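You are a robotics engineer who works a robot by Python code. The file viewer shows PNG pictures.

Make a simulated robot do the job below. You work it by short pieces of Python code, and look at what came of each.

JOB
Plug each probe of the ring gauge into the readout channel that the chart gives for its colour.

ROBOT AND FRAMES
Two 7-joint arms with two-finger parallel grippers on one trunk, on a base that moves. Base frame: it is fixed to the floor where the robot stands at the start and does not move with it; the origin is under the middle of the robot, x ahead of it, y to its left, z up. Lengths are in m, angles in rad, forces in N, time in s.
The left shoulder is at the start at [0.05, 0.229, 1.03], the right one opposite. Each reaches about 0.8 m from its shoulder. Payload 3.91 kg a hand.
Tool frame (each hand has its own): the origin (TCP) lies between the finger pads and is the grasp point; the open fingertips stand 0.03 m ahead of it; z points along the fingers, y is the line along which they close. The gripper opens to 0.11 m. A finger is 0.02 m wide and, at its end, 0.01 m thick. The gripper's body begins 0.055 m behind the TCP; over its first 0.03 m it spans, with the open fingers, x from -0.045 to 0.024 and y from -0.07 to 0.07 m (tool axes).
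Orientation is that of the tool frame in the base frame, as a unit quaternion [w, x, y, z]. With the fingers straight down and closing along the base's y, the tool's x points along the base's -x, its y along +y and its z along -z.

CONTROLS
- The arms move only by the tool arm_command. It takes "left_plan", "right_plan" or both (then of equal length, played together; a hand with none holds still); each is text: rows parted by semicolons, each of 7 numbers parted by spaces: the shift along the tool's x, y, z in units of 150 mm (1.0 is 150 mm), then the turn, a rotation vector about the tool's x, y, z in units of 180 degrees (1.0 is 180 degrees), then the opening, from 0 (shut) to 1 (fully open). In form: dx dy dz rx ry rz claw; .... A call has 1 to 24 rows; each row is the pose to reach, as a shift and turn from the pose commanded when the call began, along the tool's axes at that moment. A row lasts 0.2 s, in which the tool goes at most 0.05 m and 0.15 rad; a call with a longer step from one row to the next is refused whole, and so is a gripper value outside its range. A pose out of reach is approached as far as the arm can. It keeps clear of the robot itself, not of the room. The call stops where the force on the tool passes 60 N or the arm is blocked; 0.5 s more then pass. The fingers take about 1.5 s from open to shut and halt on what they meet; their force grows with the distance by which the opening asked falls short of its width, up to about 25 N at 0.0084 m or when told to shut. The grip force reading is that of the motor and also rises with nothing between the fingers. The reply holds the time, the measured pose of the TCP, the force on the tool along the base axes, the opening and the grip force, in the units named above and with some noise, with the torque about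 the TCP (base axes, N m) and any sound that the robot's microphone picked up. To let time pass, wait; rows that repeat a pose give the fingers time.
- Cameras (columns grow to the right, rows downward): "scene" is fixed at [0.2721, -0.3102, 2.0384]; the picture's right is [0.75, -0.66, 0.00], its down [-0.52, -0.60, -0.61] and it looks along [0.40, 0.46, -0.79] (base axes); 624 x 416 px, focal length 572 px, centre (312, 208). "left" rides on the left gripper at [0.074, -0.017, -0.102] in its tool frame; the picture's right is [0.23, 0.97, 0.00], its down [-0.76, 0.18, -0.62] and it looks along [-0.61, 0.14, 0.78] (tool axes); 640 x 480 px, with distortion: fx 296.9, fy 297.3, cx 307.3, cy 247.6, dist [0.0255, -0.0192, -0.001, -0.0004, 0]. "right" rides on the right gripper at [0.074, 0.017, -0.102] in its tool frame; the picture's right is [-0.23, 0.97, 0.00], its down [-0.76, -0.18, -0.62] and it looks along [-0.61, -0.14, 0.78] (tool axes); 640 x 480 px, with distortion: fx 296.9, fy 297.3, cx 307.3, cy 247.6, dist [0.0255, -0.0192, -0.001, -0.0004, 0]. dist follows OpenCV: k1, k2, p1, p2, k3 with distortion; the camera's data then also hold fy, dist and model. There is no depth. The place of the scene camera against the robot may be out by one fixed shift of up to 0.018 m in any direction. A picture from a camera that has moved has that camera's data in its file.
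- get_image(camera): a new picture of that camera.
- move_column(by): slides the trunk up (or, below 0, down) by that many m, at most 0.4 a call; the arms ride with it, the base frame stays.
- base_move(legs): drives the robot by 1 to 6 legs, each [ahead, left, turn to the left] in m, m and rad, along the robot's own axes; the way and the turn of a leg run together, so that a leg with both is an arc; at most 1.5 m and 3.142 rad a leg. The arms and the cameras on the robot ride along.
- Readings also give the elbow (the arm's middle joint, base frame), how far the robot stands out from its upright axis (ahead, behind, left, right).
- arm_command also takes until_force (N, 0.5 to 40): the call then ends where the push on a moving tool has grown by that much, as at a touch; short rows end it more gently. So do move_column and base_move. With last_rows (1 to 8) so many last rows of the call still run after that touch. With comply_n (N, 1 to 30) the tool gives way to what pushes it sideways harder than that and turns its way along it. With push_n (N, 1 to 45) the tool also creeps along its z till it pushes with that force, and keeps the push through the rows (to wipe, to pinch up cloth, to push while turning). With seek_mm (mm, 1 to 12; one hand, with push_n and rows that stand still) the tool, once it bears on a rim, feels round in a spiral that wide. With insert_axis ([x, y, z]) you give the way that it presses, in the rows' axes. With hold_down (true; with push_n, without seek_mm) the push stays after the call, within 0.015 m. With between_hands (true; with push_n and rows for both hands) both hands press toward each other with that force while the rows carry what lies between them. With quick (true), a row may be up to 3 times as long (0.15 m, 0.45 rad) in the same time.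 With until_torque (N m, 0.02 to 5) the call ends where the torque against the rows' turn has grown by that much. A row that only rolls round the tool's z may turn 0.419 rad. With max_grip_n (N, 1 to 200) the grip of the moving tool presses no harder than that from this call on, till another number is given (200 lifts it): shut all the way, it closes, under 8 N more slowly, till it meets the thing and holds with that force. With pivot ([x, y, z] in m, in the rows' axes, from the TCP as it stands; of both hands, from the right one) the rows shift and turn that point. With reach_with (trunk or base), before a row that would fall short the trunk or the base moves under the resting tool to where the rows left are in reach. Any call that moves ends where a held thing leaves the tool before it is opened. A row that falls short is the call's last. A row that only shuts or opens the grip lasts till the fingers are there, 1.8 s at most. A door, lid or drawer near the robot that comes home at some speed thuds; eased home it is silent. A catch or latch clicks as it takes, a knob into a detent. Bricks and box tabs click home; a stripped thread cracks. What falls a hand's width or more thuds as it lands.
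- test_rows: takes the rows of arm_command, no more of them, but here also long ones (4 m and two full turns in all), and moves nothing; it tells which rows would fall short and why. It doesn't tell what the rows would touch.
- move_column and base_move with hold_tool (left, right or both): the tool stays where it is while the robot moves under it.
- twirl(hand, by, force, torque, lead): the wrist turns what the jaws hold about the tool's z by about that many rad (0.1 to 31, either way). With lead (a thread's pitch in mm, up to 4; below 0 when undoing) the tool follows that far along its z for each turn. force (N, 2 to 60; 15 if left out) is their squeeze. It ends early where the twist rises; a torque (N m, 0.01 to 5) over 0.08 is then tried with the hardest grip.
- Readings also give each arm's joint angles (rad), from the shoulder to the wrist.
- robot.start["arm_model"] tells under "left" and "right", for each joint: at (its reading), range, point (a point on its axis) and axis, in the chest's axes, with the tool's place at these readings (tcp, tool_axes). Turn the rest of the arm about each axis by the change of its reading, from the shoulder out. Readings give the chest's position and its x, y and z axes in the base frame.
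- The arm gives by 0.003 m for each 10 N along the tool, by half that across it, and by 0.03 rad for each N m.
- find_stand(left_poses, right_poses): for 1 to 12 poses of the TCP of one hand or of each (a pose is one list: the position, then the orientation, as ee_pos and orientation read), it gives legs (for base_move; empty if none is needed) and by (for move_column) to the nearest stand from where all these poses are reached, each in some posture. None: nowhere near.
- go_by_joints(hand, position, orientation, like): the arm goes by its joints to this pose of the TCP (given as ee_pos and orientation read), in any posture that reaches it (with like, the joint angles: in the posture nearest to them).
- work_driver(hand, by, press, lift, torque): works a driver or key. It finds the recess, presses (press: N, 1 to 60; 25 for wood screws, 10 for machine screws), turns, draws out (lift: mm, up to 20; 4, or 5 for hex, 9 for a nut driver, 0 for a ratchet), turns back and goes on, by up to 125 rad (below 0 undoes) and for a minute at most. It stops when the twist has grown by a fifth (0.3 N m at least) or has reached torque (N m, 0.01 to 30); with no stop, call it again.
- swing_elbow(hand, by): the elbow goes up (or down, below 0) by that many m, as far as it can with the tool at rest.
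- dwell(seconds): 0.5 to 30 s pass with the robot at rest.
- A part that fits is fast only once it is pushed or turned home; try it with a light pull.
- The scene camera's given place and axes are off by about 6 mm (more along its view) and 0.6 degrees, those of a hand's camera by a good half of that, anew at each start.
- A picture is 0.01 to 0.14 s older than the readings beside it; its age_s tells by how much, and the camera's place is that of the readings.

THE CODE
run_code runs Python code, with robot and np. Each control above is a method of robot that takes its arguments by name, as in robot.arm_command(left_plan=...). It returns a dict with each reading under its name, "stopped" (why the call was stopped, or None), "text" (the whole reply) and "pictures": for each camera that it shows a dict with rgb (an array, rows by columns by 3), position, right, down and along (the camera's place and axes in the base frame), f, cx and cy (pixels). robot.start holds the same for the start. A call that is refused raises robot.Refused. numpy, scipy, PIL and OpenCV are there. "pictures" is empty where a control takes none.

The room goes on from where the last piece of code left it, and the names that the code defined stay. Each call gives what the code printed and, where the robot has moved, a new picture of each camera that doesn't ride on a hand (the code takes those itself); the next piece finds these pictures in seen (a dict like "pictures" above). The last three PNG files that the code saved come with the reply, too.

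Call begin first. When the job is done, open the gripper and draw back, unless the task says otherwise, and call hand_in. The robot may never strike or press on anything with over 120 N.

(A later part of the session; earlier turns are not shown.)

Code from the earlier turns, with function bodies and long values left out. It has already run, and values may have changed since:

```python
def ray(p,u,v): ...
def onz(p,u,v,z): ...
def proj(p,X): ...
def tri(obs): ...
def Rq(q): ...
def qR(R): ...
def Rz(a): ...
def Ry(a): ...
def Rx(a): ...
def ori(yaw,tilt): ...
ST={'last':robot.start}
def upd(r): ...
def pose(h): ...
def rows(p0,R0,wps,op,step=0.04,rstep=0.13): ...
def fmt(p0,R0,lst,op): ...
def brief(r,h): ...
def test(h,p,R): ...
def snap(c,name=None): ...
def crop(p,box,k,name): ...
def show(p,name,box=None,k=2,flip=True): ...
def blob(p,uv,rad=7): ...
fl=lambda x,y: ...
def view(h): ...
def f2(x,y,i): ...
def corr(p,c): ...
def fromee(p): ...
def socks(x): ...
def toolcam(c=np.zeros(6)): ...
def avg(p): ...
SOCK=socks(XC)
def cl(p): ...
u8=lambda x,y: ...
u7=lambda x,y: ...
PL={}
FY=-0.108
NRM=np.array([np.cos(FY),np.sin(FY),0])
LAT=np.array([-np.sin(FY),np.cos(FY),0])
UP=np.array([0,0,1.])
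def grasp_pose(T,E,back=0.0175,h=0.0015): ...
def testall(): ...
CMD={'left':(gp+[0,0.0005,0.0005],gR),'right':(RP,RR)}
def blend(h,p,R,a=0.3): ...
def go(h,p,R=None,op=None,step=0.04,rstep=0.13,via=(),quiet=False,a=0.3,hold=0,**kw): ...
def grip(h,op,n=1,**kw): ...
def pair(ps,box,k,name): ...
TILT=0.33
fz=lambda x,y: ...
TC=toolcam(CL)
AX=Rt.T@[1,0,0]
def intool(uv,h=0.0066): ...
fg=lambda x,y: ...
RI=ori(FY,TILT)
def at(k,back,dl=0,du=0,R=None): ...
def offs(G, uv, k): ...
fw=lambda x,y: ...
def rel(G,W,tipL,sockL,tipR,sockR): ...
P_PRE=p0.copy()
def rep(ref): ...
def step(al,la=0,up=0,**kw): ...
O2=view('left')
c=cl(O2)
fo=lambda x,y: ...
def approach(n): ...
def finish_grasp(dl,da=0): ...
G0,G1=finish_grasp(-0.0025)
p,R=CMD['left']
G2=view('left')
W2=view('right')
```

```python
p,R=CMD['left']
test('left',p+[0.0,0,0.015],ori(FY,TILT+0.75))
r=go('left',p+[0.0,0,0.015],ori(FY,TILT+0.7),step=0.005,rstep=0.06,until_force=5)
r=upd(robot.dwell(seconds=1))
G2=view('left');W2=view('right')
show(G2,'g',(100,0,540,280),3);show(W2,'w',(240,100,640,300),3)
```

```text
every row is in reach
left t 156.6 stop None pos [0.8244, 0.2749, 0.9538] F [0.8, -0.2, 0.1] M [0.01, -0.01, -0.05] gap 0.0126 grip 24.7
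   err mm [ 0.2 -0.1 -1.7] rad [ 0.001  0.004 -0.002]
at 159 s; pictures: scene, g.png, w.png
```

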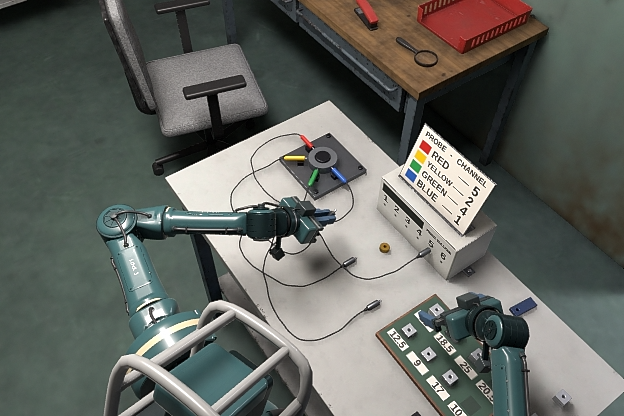

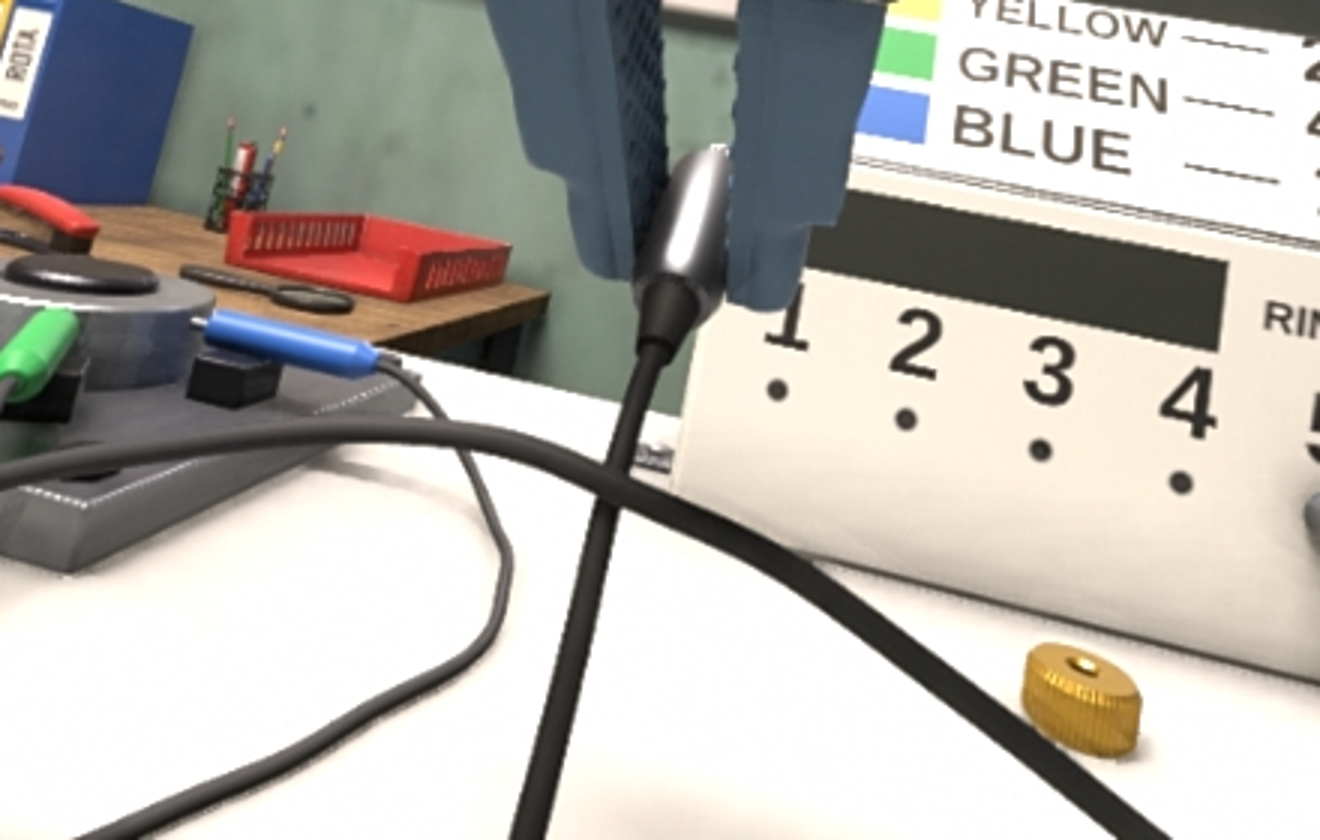

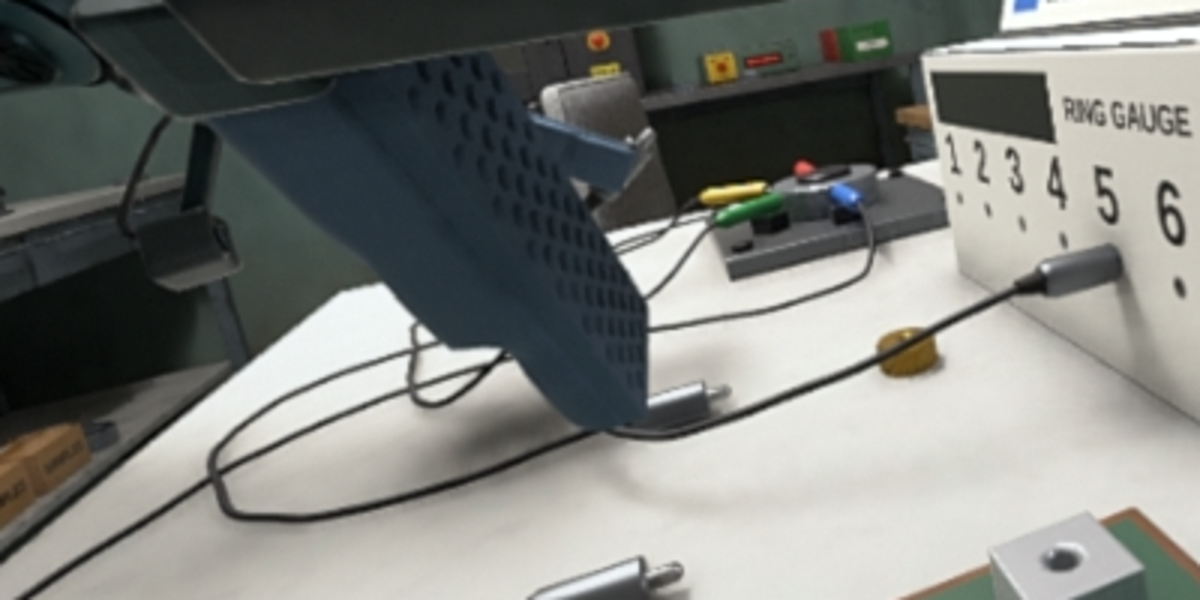

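```python
p,R=CMD['left']
r=go('left',p+[0.005,-0.005,0.075],step=0.006,until_force=5)
r=upd(robot.dwell(seconds=1))
G2=view('left');W2=view('right')
show(G2,'g',(100,0,540,280),3);show(W2,'w',(240,100,640,300),3)
```

```text
left t 162.2 stop None pos [0.8283, 0.271, 1.0304] F [0.2, -0.9, 0.1] M [-0.01, 0.0, -0.01] gap 0.0125 grip 25.1
   err mm [-1.   1.1  0.4] rad [ 0.001  0.006 -0.001]
at 164 s; pictures: scene, g.png, w.png
```

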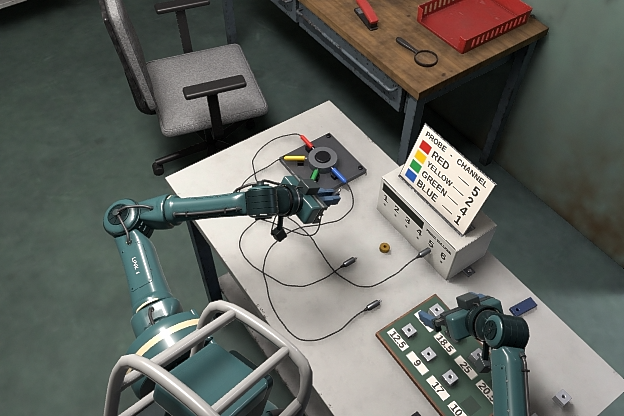

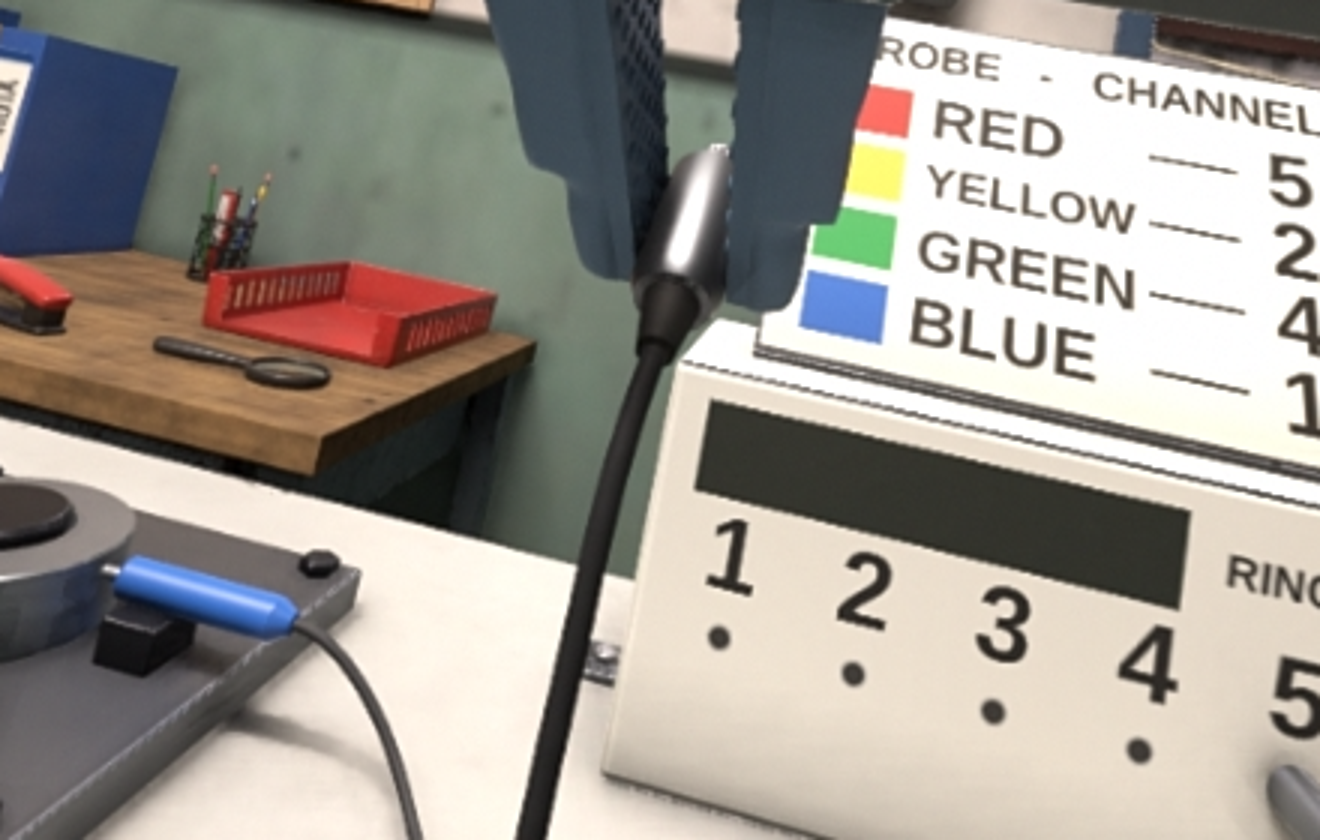

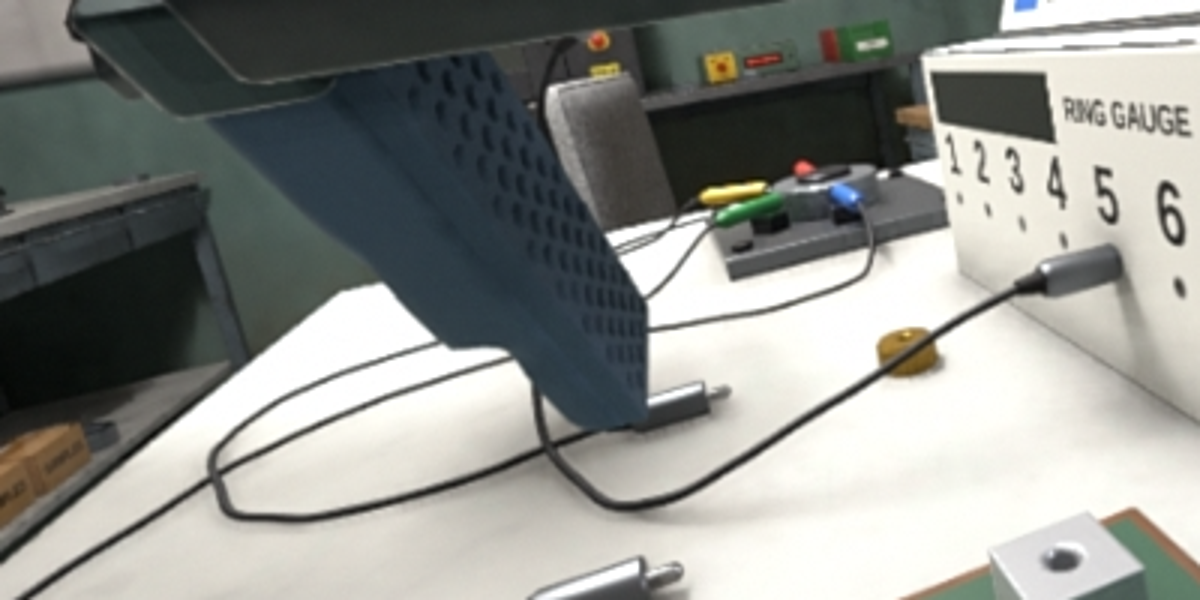

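```python
TIP=intool(fg(356,197));print(TIP,(TIP-[0.01,0,0.03])@AX);TIP[1]=0
r=go('left',[0.89,0.225,0.985],ori(FY,TILT+0.35),step=0.008,rstep=0.06)
r=go('left',at(2,0.04,0,0.005),RI,step=0.008,rstep=0.06,until_force=4)
r=go('left',at(2,0.011,0.0005,0.0008),RI,step=0.005,until_force=3)
G3=view('left');W3=view('right')
pair([G1,G3],(270,150,340,270),7,'g');show(W3,'w',(285,200,345,245),16)
print(proj(cl(G3),SOCK[1]),proj(TC,TIP))
```

```text
[-0.0184  0.0002  0.0327] 0.027723037287037566
left t 167.0 stop None pos [0.8919, 0.226, 0.9842] F [-0.5, 1.2, 0.0] M [0.0, 0.01, -0.02] gap 0.0125 grip 25.2
   err mm [ 1.9  1.  -0.8] rad [-0.    -0.    -0.005]
left t 170.7 stop None pos [0.9357, 0.2009, 0.9184] F [0.1, -0.2, -0.7] M [0.02, -0.01, 0.01] gap 0.0125 grip 25.2
   err mm [ 0.2 -1.3  0.4] rad [-0.004  0.    -0.   ]
left t 172.4 stop None pos [0.9662, 0.2003, 0.9159] F [0.6, -0.5, -0.4] M [-0.02, -0.01, -0.01] gap 0.0123 grip 24.8
   err mm [1.8 0.8 2.1] rad [-0.004 -0.002 -0.   ]
[295.8619 232.5969] [299.8381 226.6045]
at 173 s; pictures: scene, g.png, w.png
```

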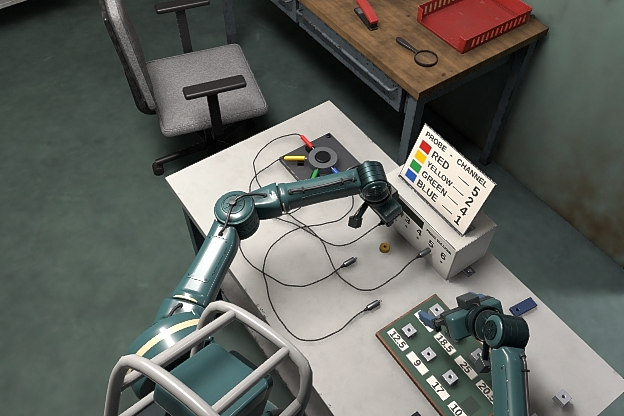

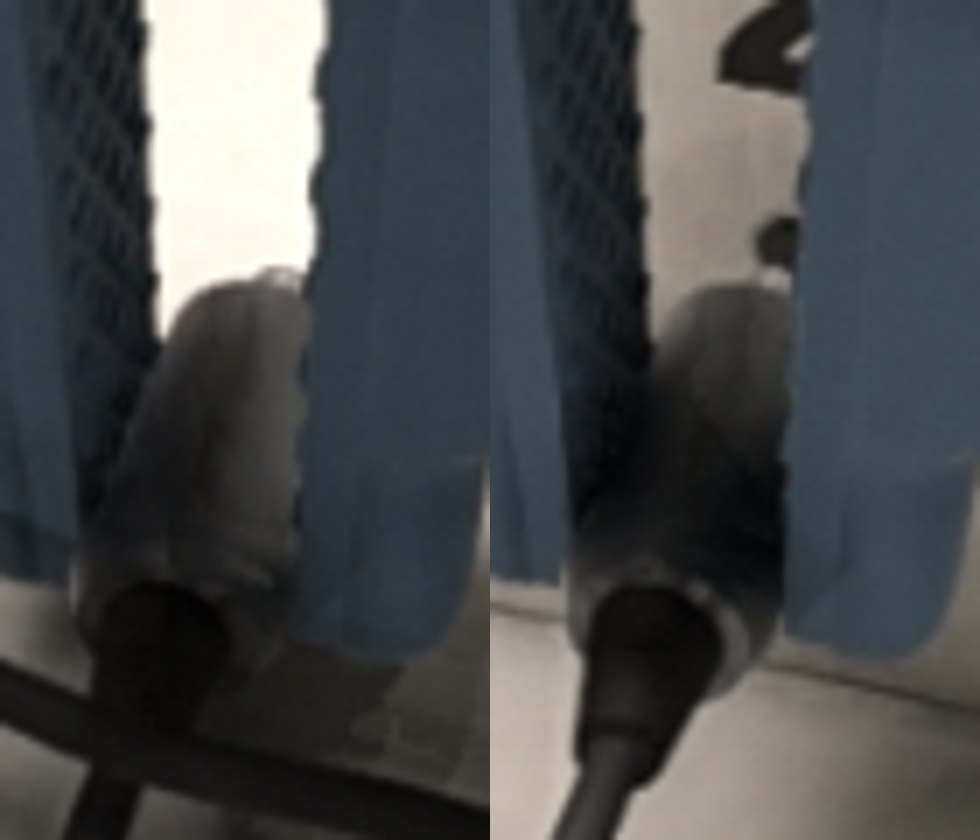

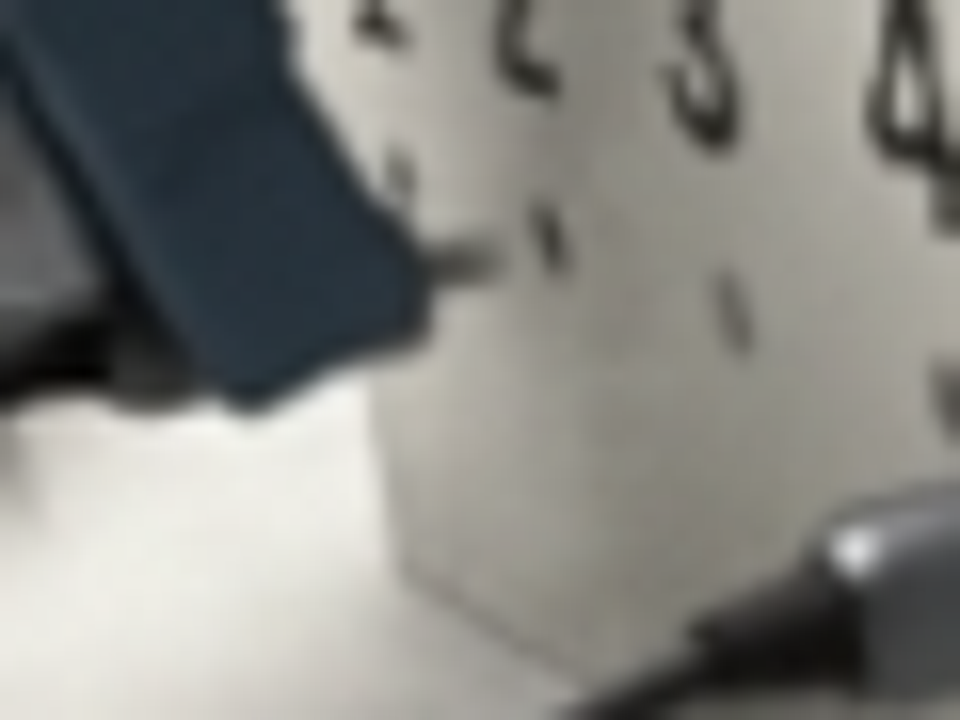

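```python
print(offs(G3,(296.2,234.2),2))
d=rel(G3,W3,(299.3,226.7),(296.2,234.2),(314.8,228.4),(310.25,229.6))
```

```text
(array([ 0.0095, -0.0004, -0.0015]), array([0.    , 0.0003, 0.001 ]))
tip [0.9929 0.1962 0.8912] [0.0001, 0.0001] sock [1.0001 0.1951 0.8913] [0.0001, 0.0001] along,lat,up mm [ 7.25 -0.35  0.13]
at 173 s; pictures: none, as the robot has not moved
```

```python
def touch(dl,du):
    global P_PRE
    p0=CMD['left'][0]+LAT*dl+UP*du+NRM*0.002;P_PRE=p0.copy()
    r=go('left',p0,a=0,quiet=True)
    r=go('left',p0+NRM*0.014,step=0.0008,until_force=4,a=0,quiet=True);print(r['stopped']);rep(p0)
    r=upd(robot.dwell(seconds=0.5));rep(p0)
def push(n=18):
    r=upd(robot.arm_command(left_plan='; '.join(['0 0 0 0 0 0 0']*3),push_n=n,seek_mm=2,insert_axis=[float(x) for x in AX]))
    print([l for l in r['text'].split('\n') if 'went' in l or 'heard' in l or 'stopped' in l or 'clock' in l or 'left_ori' in l]);rep(P_PRE);CMD['left']=pose('left')
touch(-0.0002,0.0001)
G4=view('left');W4=view('right')
pair([G3,G4],(270,150,340,270),7,'g');show(W4,'w',(285,200,345,245),16)
```

```text
stopped in row 11 (left hand): the force on the tool changed by as much as was asked; the commanded pose now lies on the row's line, as far along as the tool got
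  along,lat,up mm [ 5.  -0.3  0.6] F [ 0.8  0.2 -0.4] gap 0.0123 []
  along,lat,up mm [ 5.  -0.3  0.6] F [ 1.  -0.1 -0.1] gap 0.0123 []
at 178 s; pictures: scene, g.png, w.png
```

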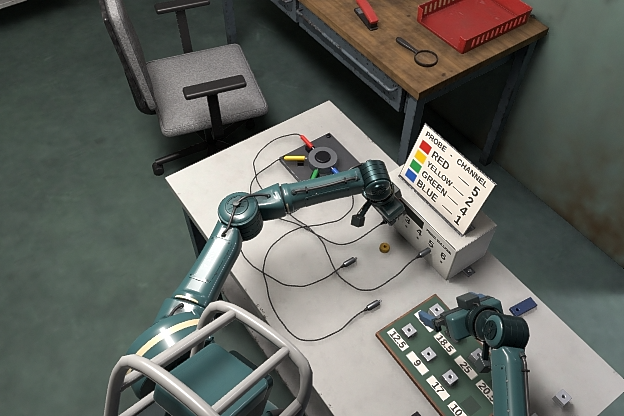

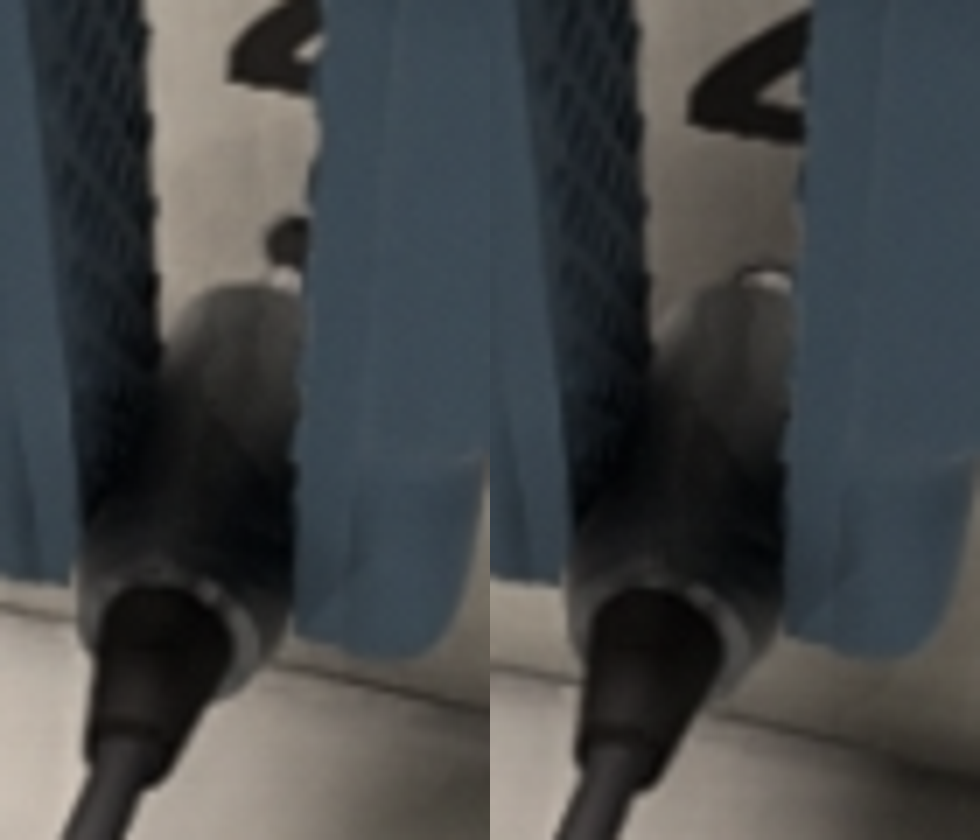

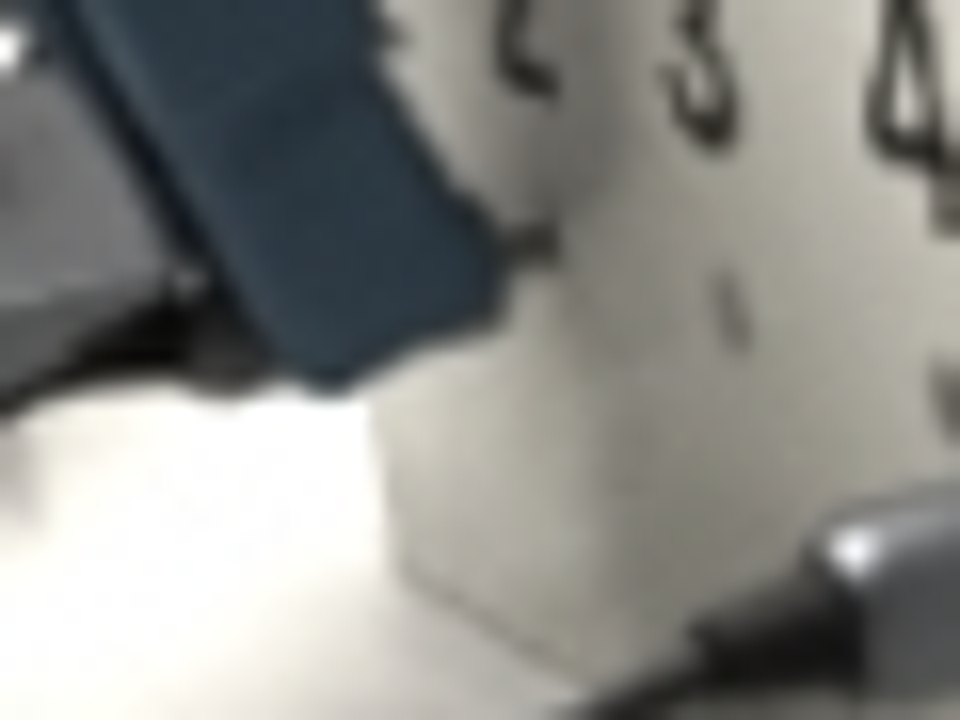

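```python
def straight(n=16,dist=0.014):
    r=go('left',CMD['left'][0]+NRM*dist,step=0.0007,until_force=n,a=0,quiet=True);print(r['stopped']);rep(P_PRE);return r
r=straight()
G5=view('left');W5=view('right');rep(P_PRE)
pair([G4,G5],(270,150,340,270),7,'g');show(W5,'w',(285,200,345,245),16)
```

```text
stopped in row 21 (left hand): the force on the tool changed by as much as was asked; the commanded pose now lies on the row's line, as far along as the tool got
  along,lat,up mm [12.3  1.2 -0.2] F [-4.5  0.6  2. ] gap 0.0122 ['heard: snap']
  along,lat,up mm [12.   1.2 -0.4] F [-2.7 -0.1  0.8] gap 0.0122 []
at 184 s; pictures: scene, g.png, w.png
```

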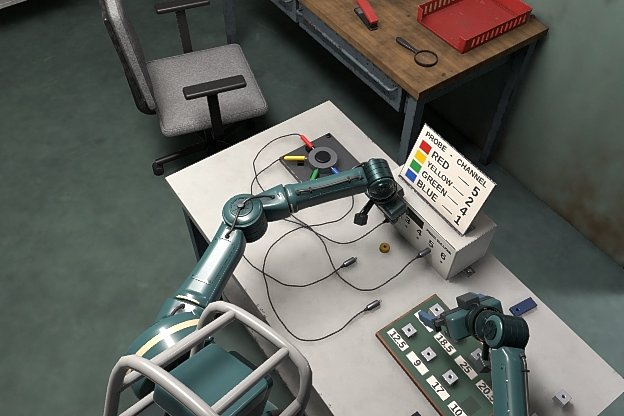

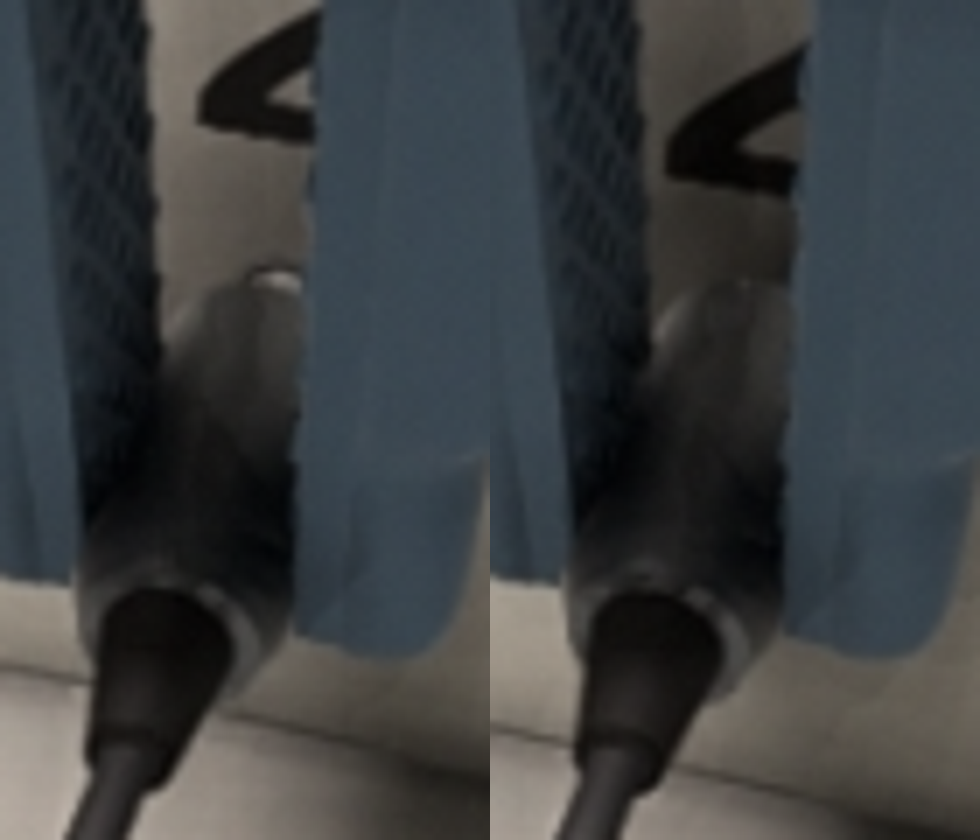

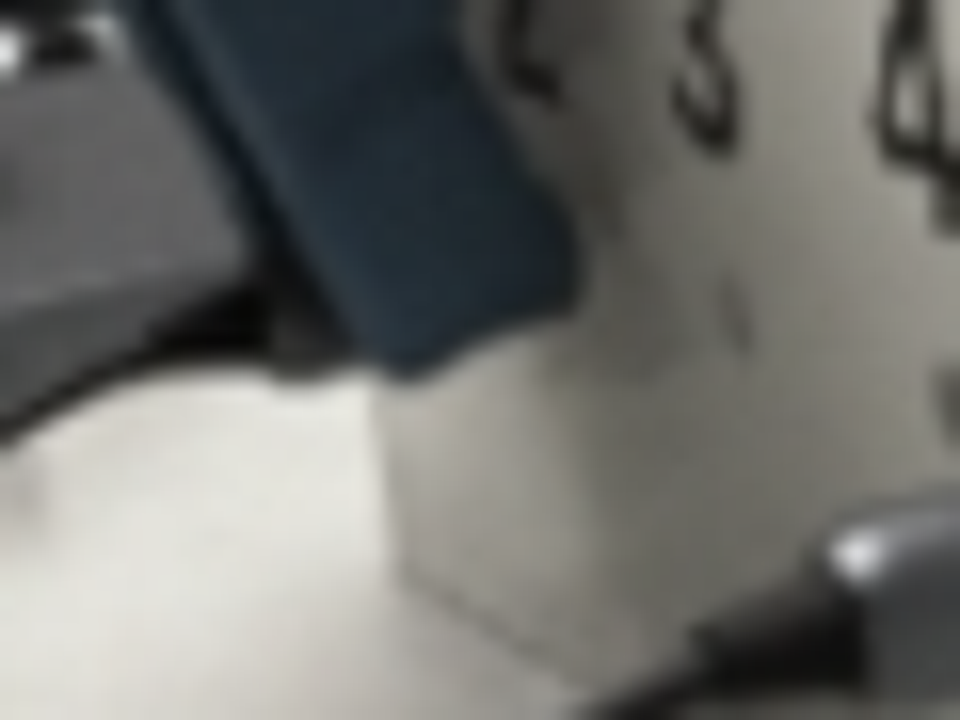

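```python
def pull_release():
    for i in range(7):
        F=step(-0.6)
        if F[0]>2.5: break
    else:
        print('NO HOLD');return False
    F=step(0.7)
    r=grip('left',0.23,3)
    p,R=CMD['left']
    r=go('left',p-R[:,2]*0.03-NRM*0.005,step=0.006,until_force=5)
    r=go('left',CMD['left'][0]-NRM*0.03+UP*0.01)
    return True
if pull_release():
    W8=view('right');show(W8,'w2',(240,170,360,250),9)
    r=go('left',[0.84,0.17,1.0],ori(FY,0.1),op=1.0)
    O1=view('left');show(O1,'o1',(0,0,640,300),2.2,True)
    r=go('left',[0.84,0.17,0.94],ori(FY,0.1))
    O2=view('left');show(O2,'o2',(0,0,640,300),2.2,False)
```

```text
along,lat,up mm [12.   1.2 -0.4] F [-2.2  0.3  1. ] gap 0.0122 []
  along,lat,up mm [11.9  1.1 -0.5] F [0.9 0.7 2.7] gap 0.0122 []
  along,lat,up mm [11.8  1.2 -0.5] F [ 3.3 -0.6  1.1] gap 0.0122 []
  along,lat,up mm [11.9  1.1 -0.5] F [-0.3 -0.5 -0.4] gap 0.0122 []
left t 188.4 stop None pos [0.9788, 0.1993, 0.914] F [0.0, 0.0, -0.3] M [0.05, 0.02, 0.0] gap 0.0254 grip 0.0
left t 190.2 stop None pos [0.9638, 0.1992, 0.9423] F [0.6, 0.0, -0.3] M [0.01, -0.02, 0.01] gap 0.0254 grip 0.0
   err mm [ 0.2 -1.7 -0.4] rad [ 0.005 -0.002 -0.003]
left t 190.9 stop None pos [0.9337, 0.2029, 0.9502] F [0.2, -0.6, 0.1] M [0.0, 0.0, 0.0] gap 0.0254 grip 0.1
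   err mm [-0.1 -0.8 -2.4] rad [ 0.003 -0.001  0.   ]
left t 192.4 stop None pos [0.8447, 0.1716, 1.0004] F [-0.8, 0.3, -0.3] M [-0.02, -0.01, 0.01] gap 0.0986 grip 0.7
   err mm [4.7 1.6 0.4] rad [ 0.001 -0.004  0.006]
left t 193.8 stop None pos [0.839, 0.1676, 0.9411] F [-1.0, 0.2, 0.4] M [0.0, -0.03, -0.01] gap 0.1099 grip 0.1
   err mm [-1.  -2.4  1.1] rad [0.003 0.002 0.006]
at 194 s; pictures: scene, w2.png, o1.png, o2.png
```

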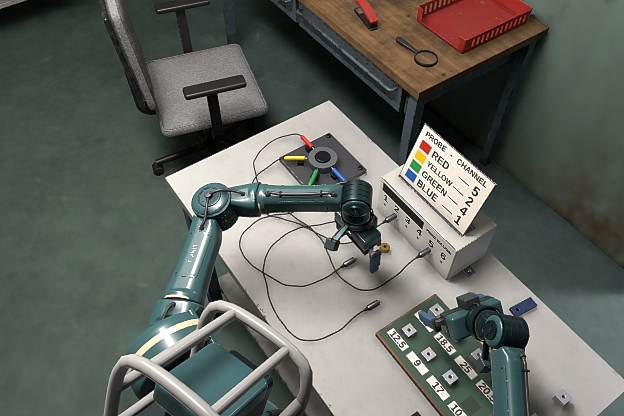

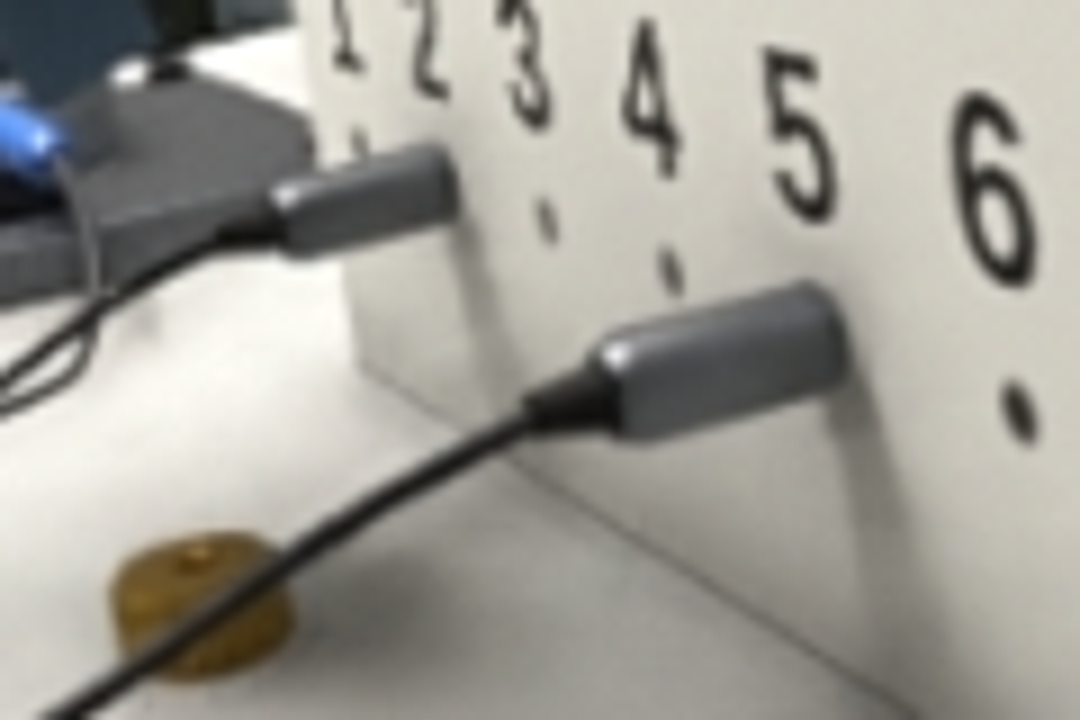

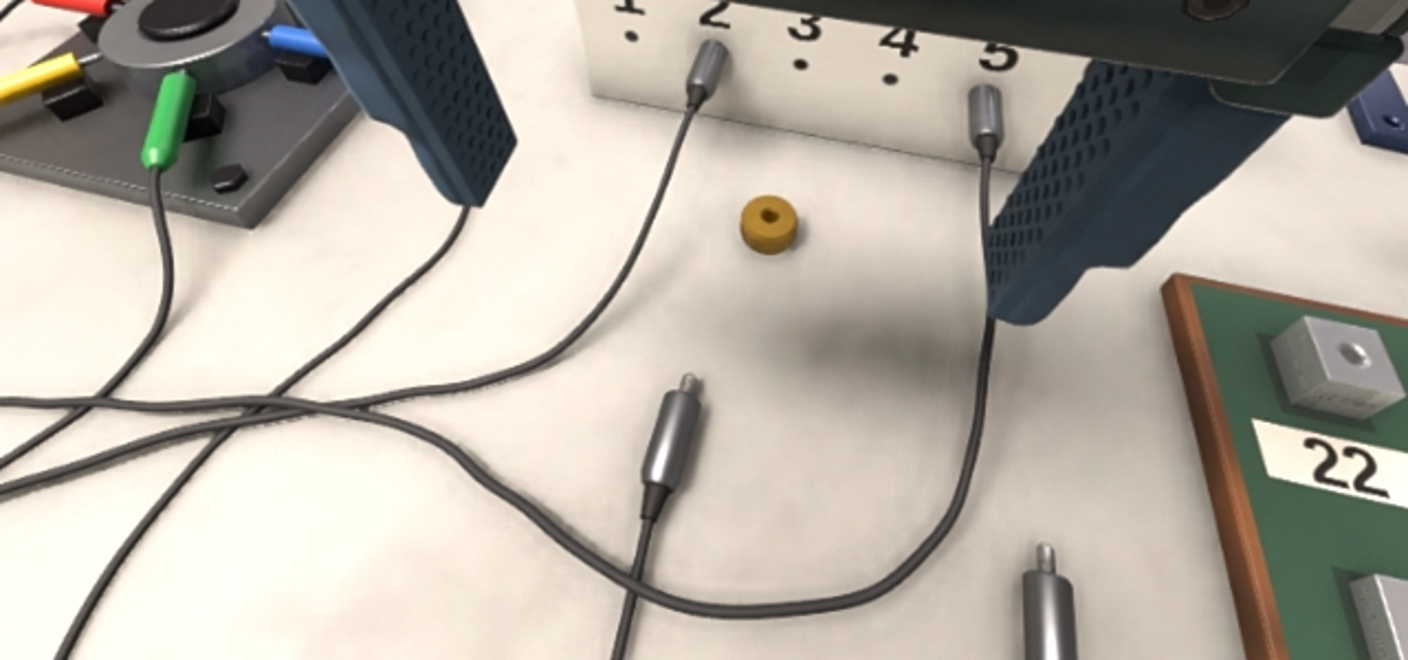

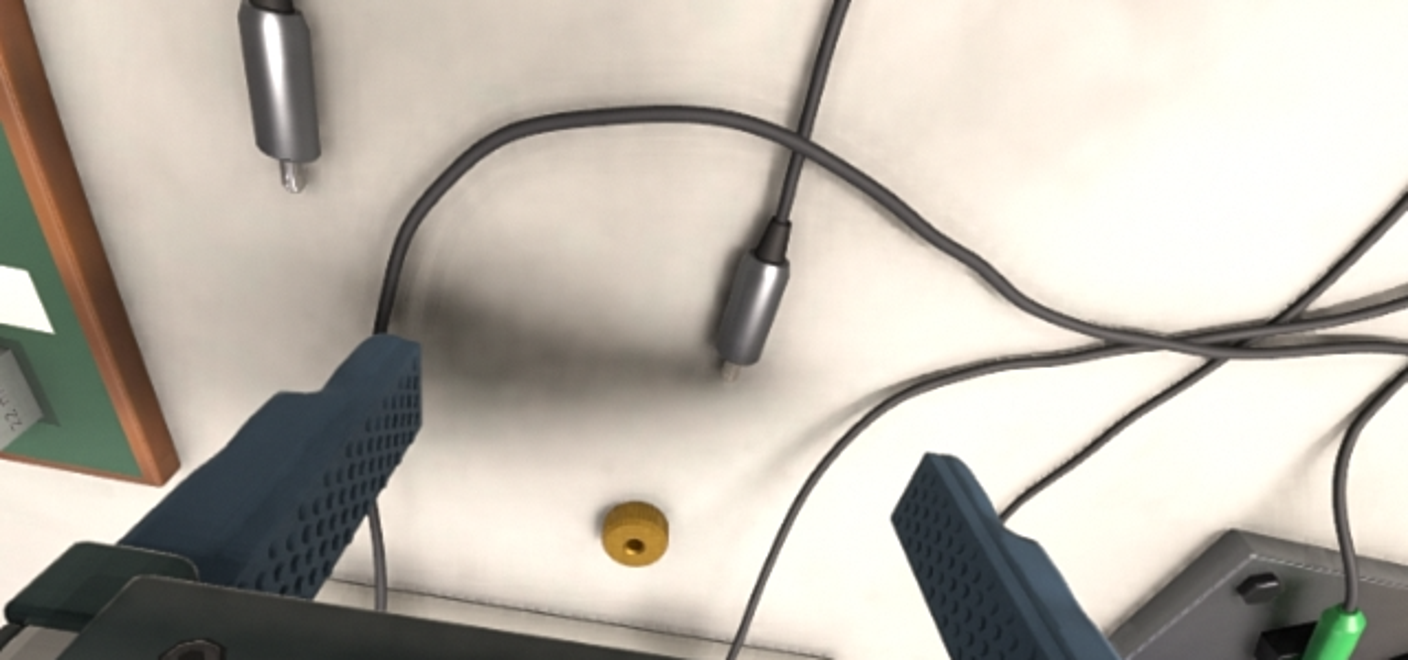

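```python
c=cl(O2)
T,E=onz(c,*fo(731,371),0.8455),onz(c,*fo(782,220),0.8455);d=T-E
print(T,E,np.linalg.norm(d),np.arctan2(d[1],d[0]),'old',PL['green']);PL['green']=(T,E)
print('blue tip',onz(c,*fo(293,178),0.8455))
v,gp,gR,gd=approach('green')
```

```text
[0.859  0.1853 0.8455] [0.8138 0.1908 0.8455] 0.045554957038713734 -0.12197241712102372 old (array([0.86  , 0.1844, 0.8448]), array([0.8141, 0.1894, 0.8455]))
blue tip [0.8203 0.0635 0.8455]
left t 195.1 stop None pos [0.8295, 0.1881, 0.9052] F [-0.4, -0.4, 0.1] M [0.05, 0.01, 0.01] gap 0.0557 grip 0.1
   err mm [ 0.  -0.8 -0.4] rad [0.    0.002 0.   ]
left t 195.9 stop None pos [0.8294, 0.1883, 0.8879] F [0.5, 0.3, 0.2] M [0.0, -0.01, -0.03] gap 0.031 grip 0.0
   err mm [-0.1 -0.6  1.3] rad [-0.002  0.002 -0.   ]
left t 197.0 stop None pos [0.8287, 0.1888, 0.8761] F [-0.2, -0.5, 0.8] M [0.02, -0.03, -0.01] gap 0.031 grip 0.0
   err mm [-0.8 -0.1 -0.5] rad [-0.002  0.002 -0.   ]
at 197 s; pictures: scene, v.png
```

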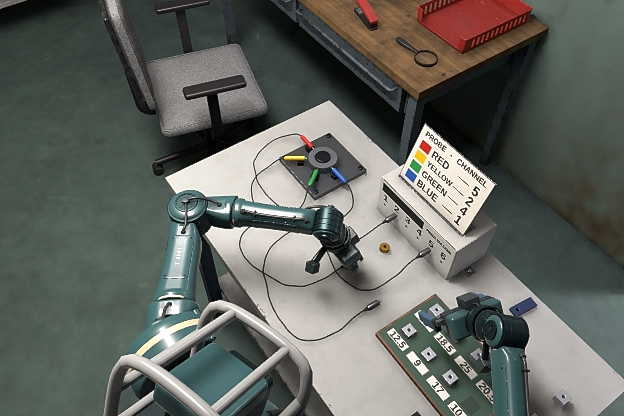

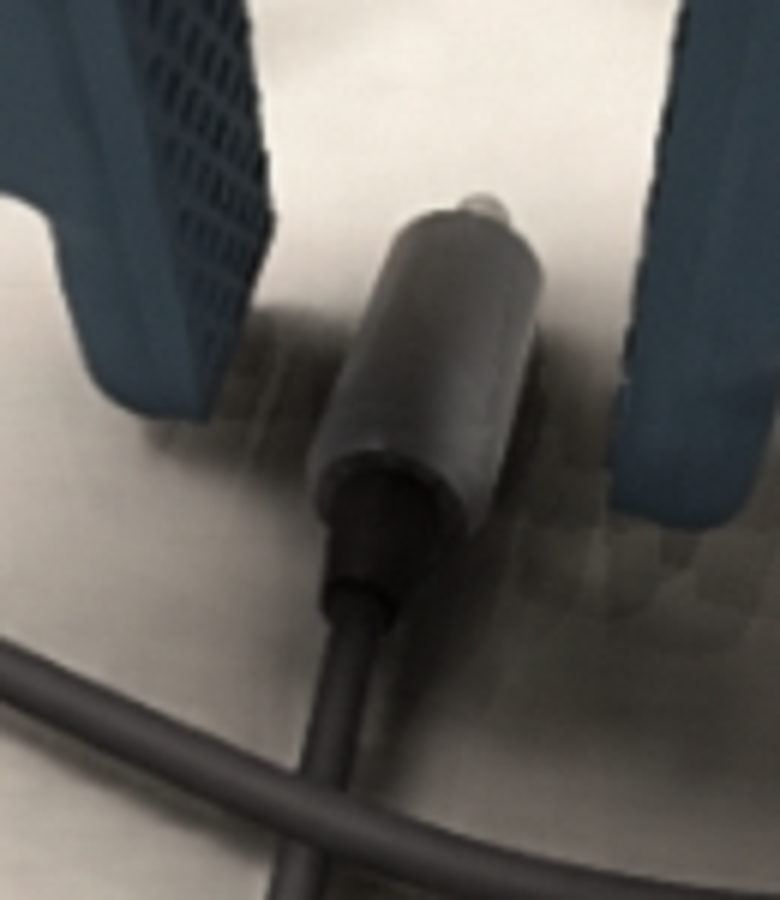

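```python
G0,G1=finish_grasp(-0.0017,0.0015)
```

```text
left t 197.9 stop None pos [0.8293, 0.1871, 0.8769] F [0.3, 0.9, 0.2] M [0.02, 0.02, 0.02] gap 0.031 grip 0.2
   err mm [-1.2  0.1  0.4] rad [-0.001  0.001 -0.002]
left t 200.1 stop stopped in row 8 (left hand): the force on the tool changed by as much as was asked; the commanded pose now lies on the row's line, as far along as the tool got pos [0.8297, 0.1862, 0.8719] F [-0.6, 0.2, 0.0] M [0.03, 0.0, 0.02] gap 0.031 grip 0.0
   err mm [-0.7 -0.8  7.4] rad [ 0.001  0.001 -0.001]
left t 200.8 stop None pos [0.8297, 0.1862, 0.8719] F [-0.5, 0.0, 0.3] M [0.0, 0.01, 0.02] gap 0.019 grip 0.1
left t 202.2 stop None pos [0.8298, 0.1862, 0.8719] F [-0.5, 0.5, 1.1] M [-0.01, -0.01, -0.01] gap 0.0124 grip 25.1
left t 204.2 stop None pos [0.8315, 0.1868, 0.8814] F [-0.9, 0.5, -1.1] M [0.01, 0.03, 0.01] gap 0.0124 grip 24.5
   err mm [1.8 0.6 1.5] rad [-0.001  0.001  0.   ]
left t 204.7 stop None pos [0.8315, 0.1868, 0.8815] F [-0.7, 0.6, -0.3] M [0.0, -0.03, 0.0] gap 0.0124 grip 25.0
at 205 s; pictures: scene, g.png
```

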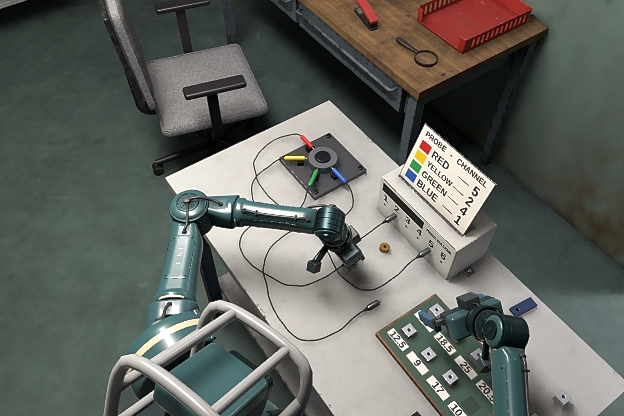

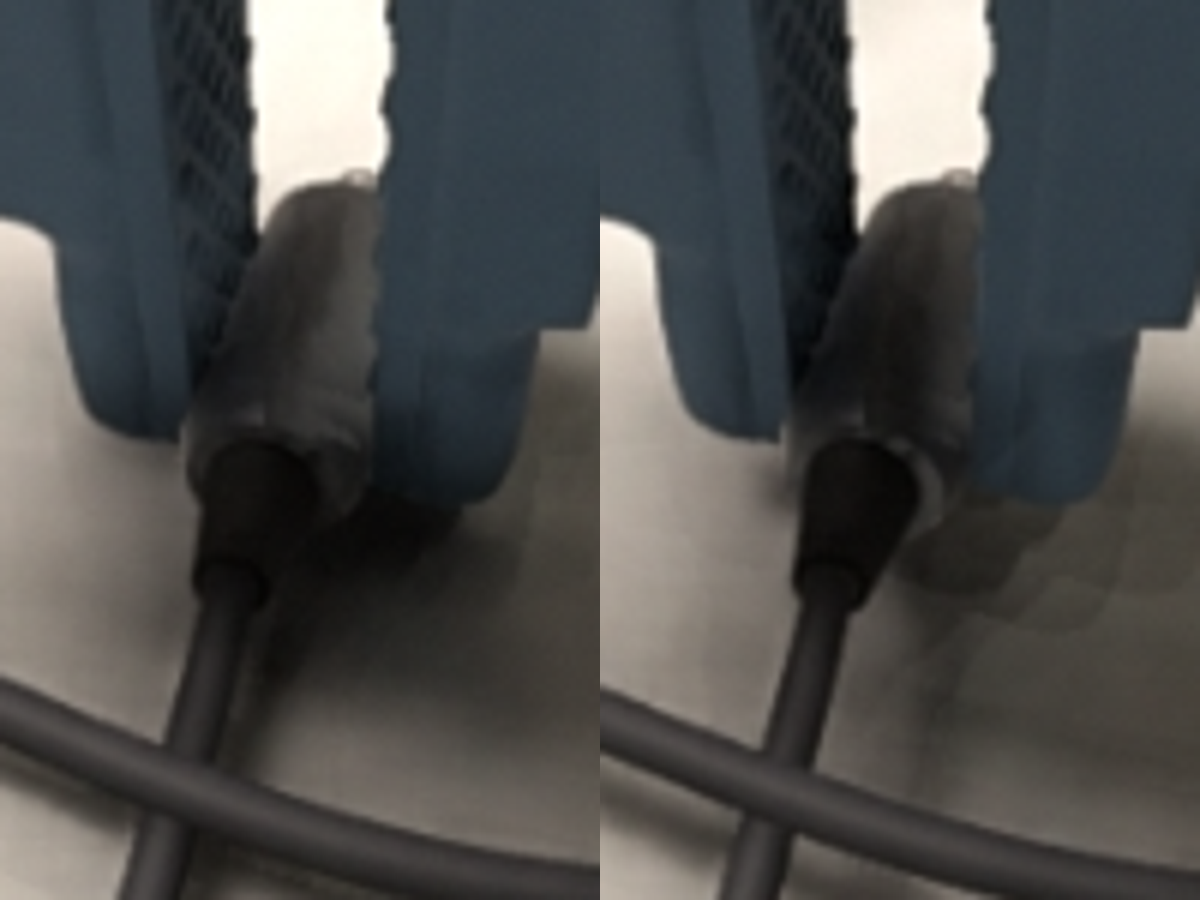

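```python
TIP=intool(fg(356,197));TIP[1]=0
p,R=CMD['left']
r=go('left',p+[0,0,0.02],step=0.004)
r=go('left',p+[0.005,-0.01,0.07],ori(FY,TILT+0.6),step=0.005,rstep=0.06,until_force=4)
r=go('left',p+[0.015,-0.02,0.13],step=0.006,until_force=4)
G2=view('left');W2=view('right')
show(G2,'g',(100,0,540,280),3);show(W2,'w',(240,100,640,300),3)
```

```text
left t 206.1 stop None pos [0.8301, 0.1868, 0.9005] F [0.0, -0.6, 0.1] M [0.04, -0.01, -0.01] gap 0.0124 grip 24.6
   err mm [0.  0.5 0.3] rad [0.001 0.001 0.   ]
left t 208.7 stop None pos [0.8346, 0.1763, 0.9492] F [0.2, 0.1, -0.2] M [0.03, -0.01, -0.01] gap 0.0124 grip 24.7
   err mm [-0.5 -0.  -1. ] rad [-0.001 -0.004 -0.002]
left t 211.7 stop None pos [0.8456, 0.1659, 1.0098] F [0.5, 0.4, -0.2] M [-0.01, 0.03, 0.0] gap 0.0124 grip 25.2
   err mm [ 0.5 -0.4 -0.4] rad [ 0.001 -0.001 -0.001]
at 213 s; pictures: scene, g.png, w.png
```

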